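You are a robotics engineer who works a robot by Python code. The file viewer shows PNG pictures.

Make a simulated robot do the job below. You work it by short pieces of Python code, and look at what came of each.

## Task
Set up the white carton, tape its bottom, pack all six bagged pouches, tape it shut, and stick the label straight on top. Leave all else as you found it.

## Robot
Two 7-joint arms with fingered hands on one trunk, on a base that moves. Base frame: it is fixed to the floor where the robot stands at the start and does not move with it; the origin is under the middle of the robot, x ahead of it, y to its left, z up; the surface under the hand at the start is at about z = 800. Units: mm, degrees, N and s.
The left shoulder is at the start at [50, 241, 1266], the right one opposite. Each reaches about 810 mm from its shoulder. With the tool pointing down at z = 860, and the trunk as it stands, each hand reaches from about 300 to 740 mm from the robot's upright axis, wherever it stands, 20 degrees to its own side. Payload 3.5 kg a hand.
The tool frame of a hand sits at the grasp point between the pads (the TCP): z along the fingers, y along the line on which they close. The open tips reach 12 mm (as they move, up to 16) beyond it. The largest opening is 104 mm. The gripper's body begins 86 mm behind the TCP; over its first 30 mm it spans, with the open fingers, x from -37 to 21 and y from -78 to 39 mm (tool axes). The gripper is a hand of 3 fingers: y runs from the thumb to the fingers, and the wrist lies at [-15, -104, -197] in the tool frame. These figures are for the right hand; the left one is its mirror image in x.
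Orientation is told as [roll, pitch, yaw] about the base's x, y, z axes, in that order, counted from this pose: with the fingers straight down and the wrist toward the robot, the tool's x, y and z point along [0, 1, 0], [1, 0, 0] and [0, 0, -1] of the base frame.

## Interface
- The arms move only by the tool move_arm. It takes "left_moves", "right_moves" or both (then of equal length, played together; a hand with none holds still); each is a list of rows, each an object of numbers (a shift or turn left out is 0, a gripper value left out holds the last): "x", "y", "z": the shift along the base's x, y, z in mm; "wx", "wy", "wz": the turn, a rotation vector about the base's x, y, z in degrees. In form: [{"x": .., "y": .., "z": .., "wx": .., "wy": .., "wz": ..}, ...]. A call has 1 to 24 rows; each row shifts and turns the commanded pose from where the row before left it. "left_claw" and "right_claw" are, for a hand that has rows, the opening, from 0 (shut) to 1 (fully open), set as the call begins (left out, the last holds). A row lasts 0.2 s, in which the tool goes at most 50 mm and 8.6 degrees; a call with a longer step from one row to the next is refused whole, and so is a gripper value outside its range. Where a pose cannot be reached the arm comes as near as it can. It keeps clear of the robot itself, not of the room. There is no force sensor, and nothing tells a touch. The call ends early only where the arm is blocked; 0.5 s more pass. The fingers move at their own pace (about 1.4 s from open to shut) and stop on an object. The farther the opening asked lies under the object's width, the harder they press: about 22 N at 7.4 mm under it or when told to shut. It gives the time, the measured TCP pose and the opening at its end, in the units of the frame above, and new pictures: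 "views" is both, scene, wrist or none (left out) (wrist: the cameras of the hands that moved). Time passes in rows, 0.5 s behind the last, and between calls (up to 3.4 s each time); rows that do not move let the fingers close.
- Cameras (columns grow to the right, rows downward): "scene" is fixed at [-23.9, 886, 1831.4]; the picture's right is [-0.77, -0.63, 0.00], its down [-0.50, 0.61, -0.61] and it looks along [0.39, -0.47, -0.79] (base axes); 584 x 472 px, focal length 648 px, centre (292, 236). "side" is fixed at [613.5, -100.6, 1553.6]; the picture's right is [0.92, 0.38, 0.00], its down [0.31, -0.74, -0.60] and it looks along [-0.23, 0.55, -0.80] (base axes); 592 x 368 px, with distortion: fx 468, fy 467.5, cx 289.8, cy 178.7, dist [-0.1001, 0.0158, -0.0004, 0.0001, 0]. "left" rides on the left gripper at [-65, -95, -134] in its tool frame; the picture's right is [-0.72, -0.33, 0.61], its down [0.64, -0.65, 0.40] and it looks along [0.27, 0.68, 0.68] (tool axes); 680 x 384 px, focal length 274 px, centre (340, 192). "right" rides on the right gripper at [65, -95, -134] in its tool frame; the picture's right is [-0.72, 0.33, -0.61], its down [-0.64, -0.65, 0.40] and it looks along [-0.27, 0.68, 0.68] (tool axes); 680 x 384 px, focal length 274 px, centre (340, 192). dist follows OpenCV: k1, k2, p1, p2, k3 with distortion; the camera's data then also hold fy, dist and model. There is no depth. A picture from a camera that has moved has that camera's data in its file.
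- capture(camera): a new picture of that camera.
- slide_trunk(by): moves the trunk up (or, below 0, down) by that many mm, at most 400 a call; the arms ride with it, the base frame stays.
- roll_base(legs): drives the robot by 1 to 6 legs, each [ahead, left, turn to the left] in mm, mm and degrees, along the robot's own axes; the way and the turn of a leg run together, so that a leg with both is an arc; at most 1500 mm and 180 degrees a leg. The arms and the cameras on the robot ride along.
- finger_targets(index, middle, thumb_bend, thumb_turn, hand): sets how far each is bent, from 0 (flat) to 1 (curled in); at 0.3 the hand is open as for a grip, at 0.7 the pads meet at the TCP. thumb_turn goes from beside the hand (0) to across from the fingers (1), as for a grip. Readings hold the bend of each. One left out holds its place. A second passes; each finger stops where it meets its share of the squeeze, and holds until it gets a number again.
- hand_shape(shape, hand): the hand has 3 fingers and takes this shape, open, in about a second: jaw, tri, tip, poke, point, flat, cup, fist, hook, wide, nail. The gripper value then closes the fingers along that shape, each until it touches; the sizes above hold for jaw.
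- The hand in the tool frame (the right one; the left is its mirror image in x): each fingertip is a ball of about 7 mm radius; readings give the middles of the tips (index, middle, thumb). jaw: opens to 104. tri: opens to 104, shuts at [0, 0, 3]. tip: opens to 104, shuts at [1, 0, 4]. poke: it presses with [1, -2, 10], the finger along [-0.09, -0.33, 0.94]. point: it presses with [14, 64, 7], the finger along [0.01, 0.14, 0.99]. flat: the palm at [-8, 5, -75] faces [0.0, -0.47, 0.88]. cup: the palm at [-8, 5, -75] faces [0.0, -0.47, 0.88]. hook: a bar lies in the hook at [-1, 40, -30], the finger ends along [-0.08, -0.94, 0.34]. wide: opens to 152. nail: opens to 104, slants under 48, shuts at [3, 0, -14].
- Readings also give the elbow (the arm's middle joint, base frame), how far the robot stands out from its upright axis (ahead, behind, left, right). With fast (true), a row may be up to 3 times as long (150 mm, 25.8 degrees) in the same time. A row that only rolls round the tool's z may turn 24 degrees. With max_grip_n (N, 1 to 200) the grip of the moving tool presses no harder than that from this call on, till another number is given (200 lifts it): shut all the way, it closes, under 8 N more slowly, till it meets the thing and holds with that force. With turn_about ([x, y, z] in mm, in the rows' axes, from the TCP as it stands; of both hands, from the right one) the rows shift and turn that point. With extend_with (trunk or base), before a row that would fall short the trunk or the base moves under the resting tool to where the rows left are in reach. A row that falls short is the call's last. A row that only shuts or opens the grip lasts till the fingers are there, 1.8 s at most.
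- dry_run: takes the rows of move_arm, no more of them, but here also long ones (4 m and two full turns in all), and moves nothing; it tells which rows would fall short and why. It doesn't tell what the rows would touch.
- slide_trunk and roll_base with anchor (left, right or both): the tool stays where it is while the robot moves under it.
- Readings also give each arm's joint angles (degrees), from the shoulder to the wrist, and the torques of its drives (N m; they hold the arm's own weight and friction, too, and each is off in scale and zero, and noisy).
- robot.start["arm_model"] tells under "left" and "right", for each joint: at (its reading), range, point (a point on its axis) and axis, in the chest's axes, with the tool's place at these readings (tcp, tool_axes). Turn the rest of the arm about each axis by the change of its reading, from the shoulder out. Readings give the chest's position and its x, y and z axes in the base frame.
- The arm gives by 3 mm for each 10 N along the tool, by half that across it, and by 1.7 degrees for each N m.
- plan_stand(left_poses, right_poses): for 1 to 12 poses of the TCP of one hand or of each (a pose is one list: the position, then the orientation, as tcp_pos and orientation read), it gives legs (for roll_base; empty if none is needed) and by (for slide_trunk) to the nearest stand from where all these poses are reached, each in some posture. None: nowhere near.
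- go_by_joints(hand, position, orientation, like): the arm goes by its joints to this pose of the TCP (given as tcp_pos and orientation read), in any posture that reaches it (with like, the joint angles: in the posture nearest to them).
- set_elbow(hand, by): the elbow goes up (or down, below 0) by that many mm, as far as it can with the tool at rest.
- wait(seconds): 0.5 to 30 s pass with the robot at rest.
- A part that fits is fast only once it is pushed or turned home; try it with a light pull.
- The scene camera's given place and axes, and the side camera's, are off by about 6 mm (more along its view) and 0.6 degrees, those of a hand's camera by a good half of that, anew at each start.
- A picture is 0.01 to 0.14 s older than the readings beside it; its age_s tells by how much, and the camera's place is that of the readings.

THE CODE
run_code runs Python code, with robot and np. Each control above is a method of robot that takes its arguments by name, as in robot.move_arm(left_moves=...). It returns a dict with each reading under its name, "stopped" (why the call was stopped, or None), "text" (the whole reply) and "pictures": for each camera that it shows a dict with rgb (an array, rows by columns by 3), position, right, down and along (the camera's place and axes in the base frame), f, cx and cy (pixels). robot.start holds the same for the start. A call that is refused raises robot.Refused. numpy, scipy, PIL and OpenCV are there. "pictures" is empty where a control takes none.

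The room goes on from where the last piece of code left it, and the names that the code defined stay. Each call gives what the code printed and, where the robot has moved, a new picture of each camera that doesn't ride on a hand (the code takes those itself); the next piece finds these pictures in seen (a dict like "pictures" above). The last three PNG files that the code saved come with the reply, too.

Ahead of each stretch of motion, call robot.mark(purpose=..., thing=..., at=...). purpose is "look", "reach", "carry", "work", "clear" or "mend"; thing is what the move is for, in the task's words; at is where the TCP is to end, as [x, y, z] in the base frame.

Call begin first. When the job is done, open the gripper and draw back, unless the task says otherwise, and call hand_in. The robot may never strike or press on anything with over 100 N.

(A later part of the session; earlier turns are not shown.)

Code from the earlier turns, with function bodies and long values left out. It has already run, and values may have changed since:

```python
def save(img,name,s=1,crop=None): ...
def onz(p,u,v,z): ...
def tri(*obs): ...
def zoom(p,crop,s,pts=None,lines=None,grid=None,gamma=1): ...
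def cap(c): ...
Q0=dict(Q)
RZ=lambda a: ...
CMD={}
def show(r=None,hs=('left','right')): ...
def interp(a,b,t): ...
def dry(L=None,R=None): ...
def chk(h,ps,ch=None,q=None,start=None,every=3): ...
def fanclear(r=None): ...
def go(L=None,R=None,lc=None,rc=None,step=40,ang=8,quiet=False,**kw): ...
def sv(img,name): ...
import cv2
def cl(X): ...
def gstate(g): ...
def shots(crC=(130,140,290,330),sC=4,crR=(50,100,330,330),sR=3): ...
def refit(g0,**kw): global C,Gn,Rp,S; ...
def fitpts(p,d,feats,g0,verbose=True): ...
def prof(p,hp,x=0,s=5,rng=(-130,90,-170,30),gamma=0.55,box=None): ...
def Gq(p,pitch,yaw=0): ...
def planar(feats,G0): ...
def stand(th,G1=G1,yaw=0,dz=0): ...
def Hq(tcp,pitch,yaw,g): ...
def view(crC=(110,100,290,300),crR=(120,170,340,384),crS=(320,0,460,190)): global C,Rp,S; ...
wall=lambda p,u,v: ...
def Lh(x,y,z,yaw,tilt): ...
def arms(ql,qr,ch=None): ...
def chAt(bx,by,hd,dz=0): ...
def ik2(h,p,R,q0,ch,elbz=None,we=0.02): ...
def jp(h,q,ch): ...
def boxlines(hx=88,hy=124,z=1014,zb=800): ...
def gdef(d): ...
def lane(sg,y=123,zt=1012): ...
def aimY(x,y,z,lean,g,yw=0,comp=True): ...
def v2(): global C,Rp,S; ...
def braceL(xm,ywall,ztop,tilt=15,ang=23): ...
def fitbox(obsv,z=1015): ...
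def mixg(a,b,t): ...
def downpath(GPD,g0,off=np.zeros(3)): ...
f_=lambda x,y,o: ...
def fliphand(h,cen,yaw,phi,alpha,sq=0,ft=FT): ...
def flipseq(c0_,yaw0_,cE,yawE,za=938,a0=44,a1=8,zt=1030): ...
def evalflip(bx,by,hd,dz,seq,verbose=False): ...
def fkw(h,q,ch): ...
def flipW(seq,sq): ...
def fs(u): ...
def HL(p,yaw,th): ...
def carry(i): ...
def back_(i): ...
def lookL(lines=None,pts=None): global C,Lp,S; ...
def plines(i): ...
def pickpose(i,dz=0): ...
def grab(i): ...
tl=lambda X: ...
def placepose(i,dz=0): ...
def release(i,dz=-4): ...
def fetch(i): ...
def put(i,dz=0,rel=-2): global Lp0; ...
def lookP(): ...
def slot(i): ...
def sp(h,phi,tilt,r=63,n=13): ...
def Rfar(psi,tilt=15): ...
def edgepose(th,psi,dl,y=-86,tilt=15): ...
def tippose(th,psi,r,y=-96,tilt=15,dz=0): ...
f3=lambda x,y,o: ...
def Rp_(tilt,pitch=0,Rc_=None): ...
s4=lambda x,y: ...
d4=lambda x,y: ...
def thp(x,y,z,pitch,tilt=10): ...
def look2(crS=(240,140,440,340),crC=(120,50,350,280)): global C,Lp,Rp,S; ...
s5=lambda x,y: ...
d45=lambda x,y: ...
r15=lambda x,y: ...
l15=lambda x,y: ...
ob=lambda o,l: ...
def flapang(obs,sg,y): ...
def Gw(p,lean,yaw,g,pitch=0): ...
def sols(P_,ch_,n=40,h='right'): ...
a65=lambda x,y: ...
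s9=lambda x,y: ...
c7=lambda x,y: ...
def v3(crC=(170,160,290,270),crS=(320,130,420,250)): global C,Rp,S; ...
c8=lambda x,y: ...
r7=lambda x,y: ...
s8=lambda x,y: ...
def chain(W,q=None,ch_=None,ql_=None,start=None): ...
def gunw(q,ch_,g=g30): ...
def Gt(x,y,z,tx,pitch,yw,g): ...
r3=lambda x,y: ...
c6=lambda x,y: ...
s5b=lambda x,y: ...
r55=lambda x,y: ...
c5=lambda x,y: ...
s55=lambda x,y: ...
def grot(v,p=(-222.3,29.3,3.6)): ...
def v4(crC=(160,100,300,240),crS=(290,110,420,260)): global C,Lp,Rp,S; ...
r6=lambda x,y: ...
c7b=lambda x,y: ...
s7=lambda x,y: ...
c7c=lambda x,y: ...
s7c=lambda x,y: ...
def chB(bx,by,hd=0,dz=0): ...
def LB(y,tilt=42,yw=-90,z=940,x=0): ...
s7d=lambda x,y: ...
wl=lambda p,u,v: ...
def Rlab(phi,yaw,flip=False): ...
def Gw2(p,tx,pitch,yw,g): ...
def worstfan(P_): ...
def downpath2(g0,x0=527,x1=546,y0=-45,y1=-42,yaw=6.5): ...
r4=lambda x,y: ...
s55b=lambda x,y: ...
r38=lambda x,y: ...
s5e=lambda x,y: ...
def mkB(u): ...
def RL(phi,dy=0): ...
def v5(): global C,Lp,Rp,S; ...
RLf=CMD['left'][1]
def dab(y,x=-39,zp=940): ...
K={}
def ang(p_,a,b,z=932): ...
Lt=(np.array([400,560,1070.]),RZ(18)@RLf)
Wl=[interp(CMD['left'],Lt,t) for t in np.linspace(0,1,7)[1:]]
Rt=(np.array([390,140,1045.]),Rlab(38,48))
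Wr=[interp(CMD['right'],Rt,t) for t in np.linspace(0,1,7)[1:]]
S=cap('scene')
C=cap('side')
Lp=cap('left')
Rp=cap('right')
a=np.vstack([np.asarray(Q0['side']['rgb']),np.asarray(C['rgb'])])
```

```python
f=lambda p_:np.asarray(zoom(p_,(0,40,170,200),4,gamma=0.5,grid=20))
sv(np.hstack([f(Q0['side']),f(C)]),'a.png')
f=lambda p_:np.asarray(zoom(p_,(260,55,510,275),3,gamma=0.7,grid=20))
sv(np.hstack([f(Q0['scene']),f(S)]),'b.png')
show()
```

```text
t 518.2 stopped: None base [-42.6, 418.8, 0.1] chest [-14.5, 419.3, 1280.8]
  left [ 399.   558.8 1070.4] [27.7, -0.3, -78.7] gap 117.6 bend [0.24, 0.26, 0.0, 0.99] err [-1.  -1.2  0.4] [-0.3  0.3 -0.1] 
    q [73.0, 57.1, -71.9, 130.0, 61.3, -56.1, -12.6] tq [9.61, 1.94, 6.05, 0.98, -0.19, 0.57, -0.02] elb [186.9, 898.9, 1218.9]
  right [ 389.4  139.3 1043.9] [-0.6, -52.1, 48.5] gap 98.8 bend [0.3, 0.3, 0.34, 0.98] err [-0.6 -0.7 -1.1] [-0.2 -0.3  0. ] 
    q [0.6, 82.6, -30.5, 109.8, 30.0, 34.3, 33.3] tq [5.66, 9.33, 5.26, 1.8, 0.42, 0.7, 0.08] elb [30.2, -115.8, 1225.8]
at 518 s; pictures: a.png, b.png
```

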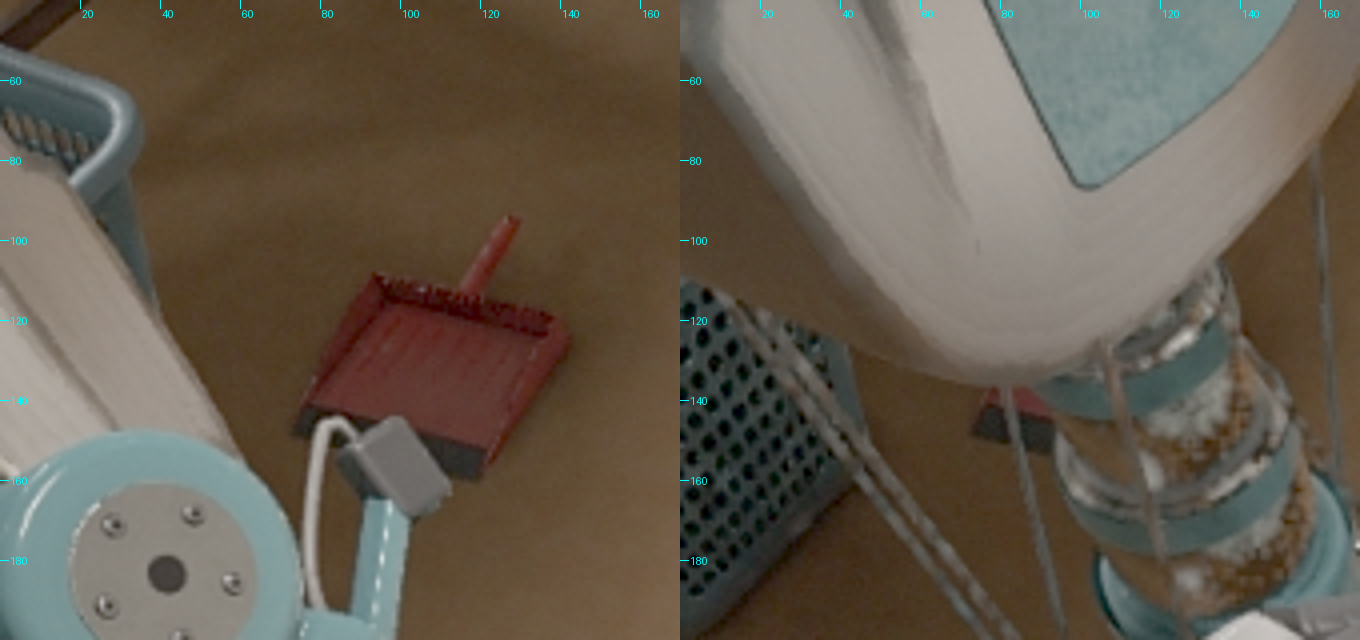

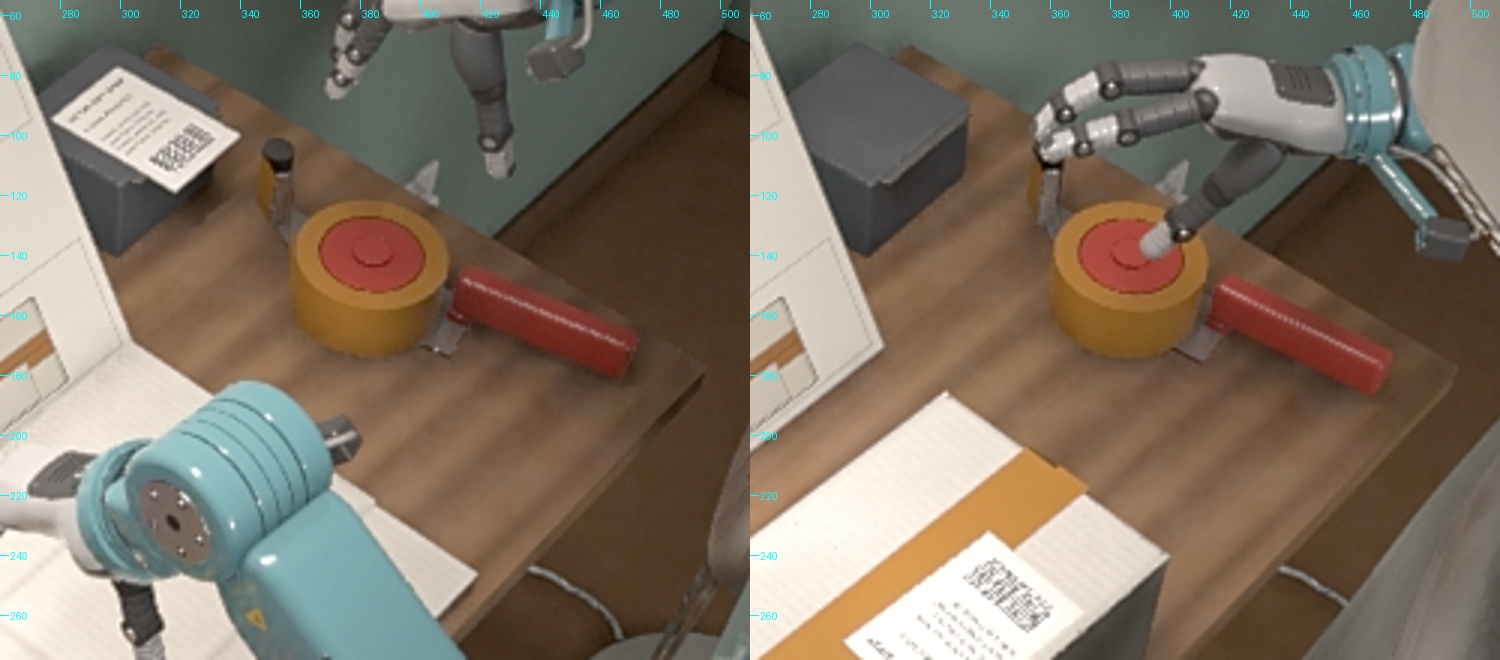

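Request:
hand_in()

```text
Handed in.
```

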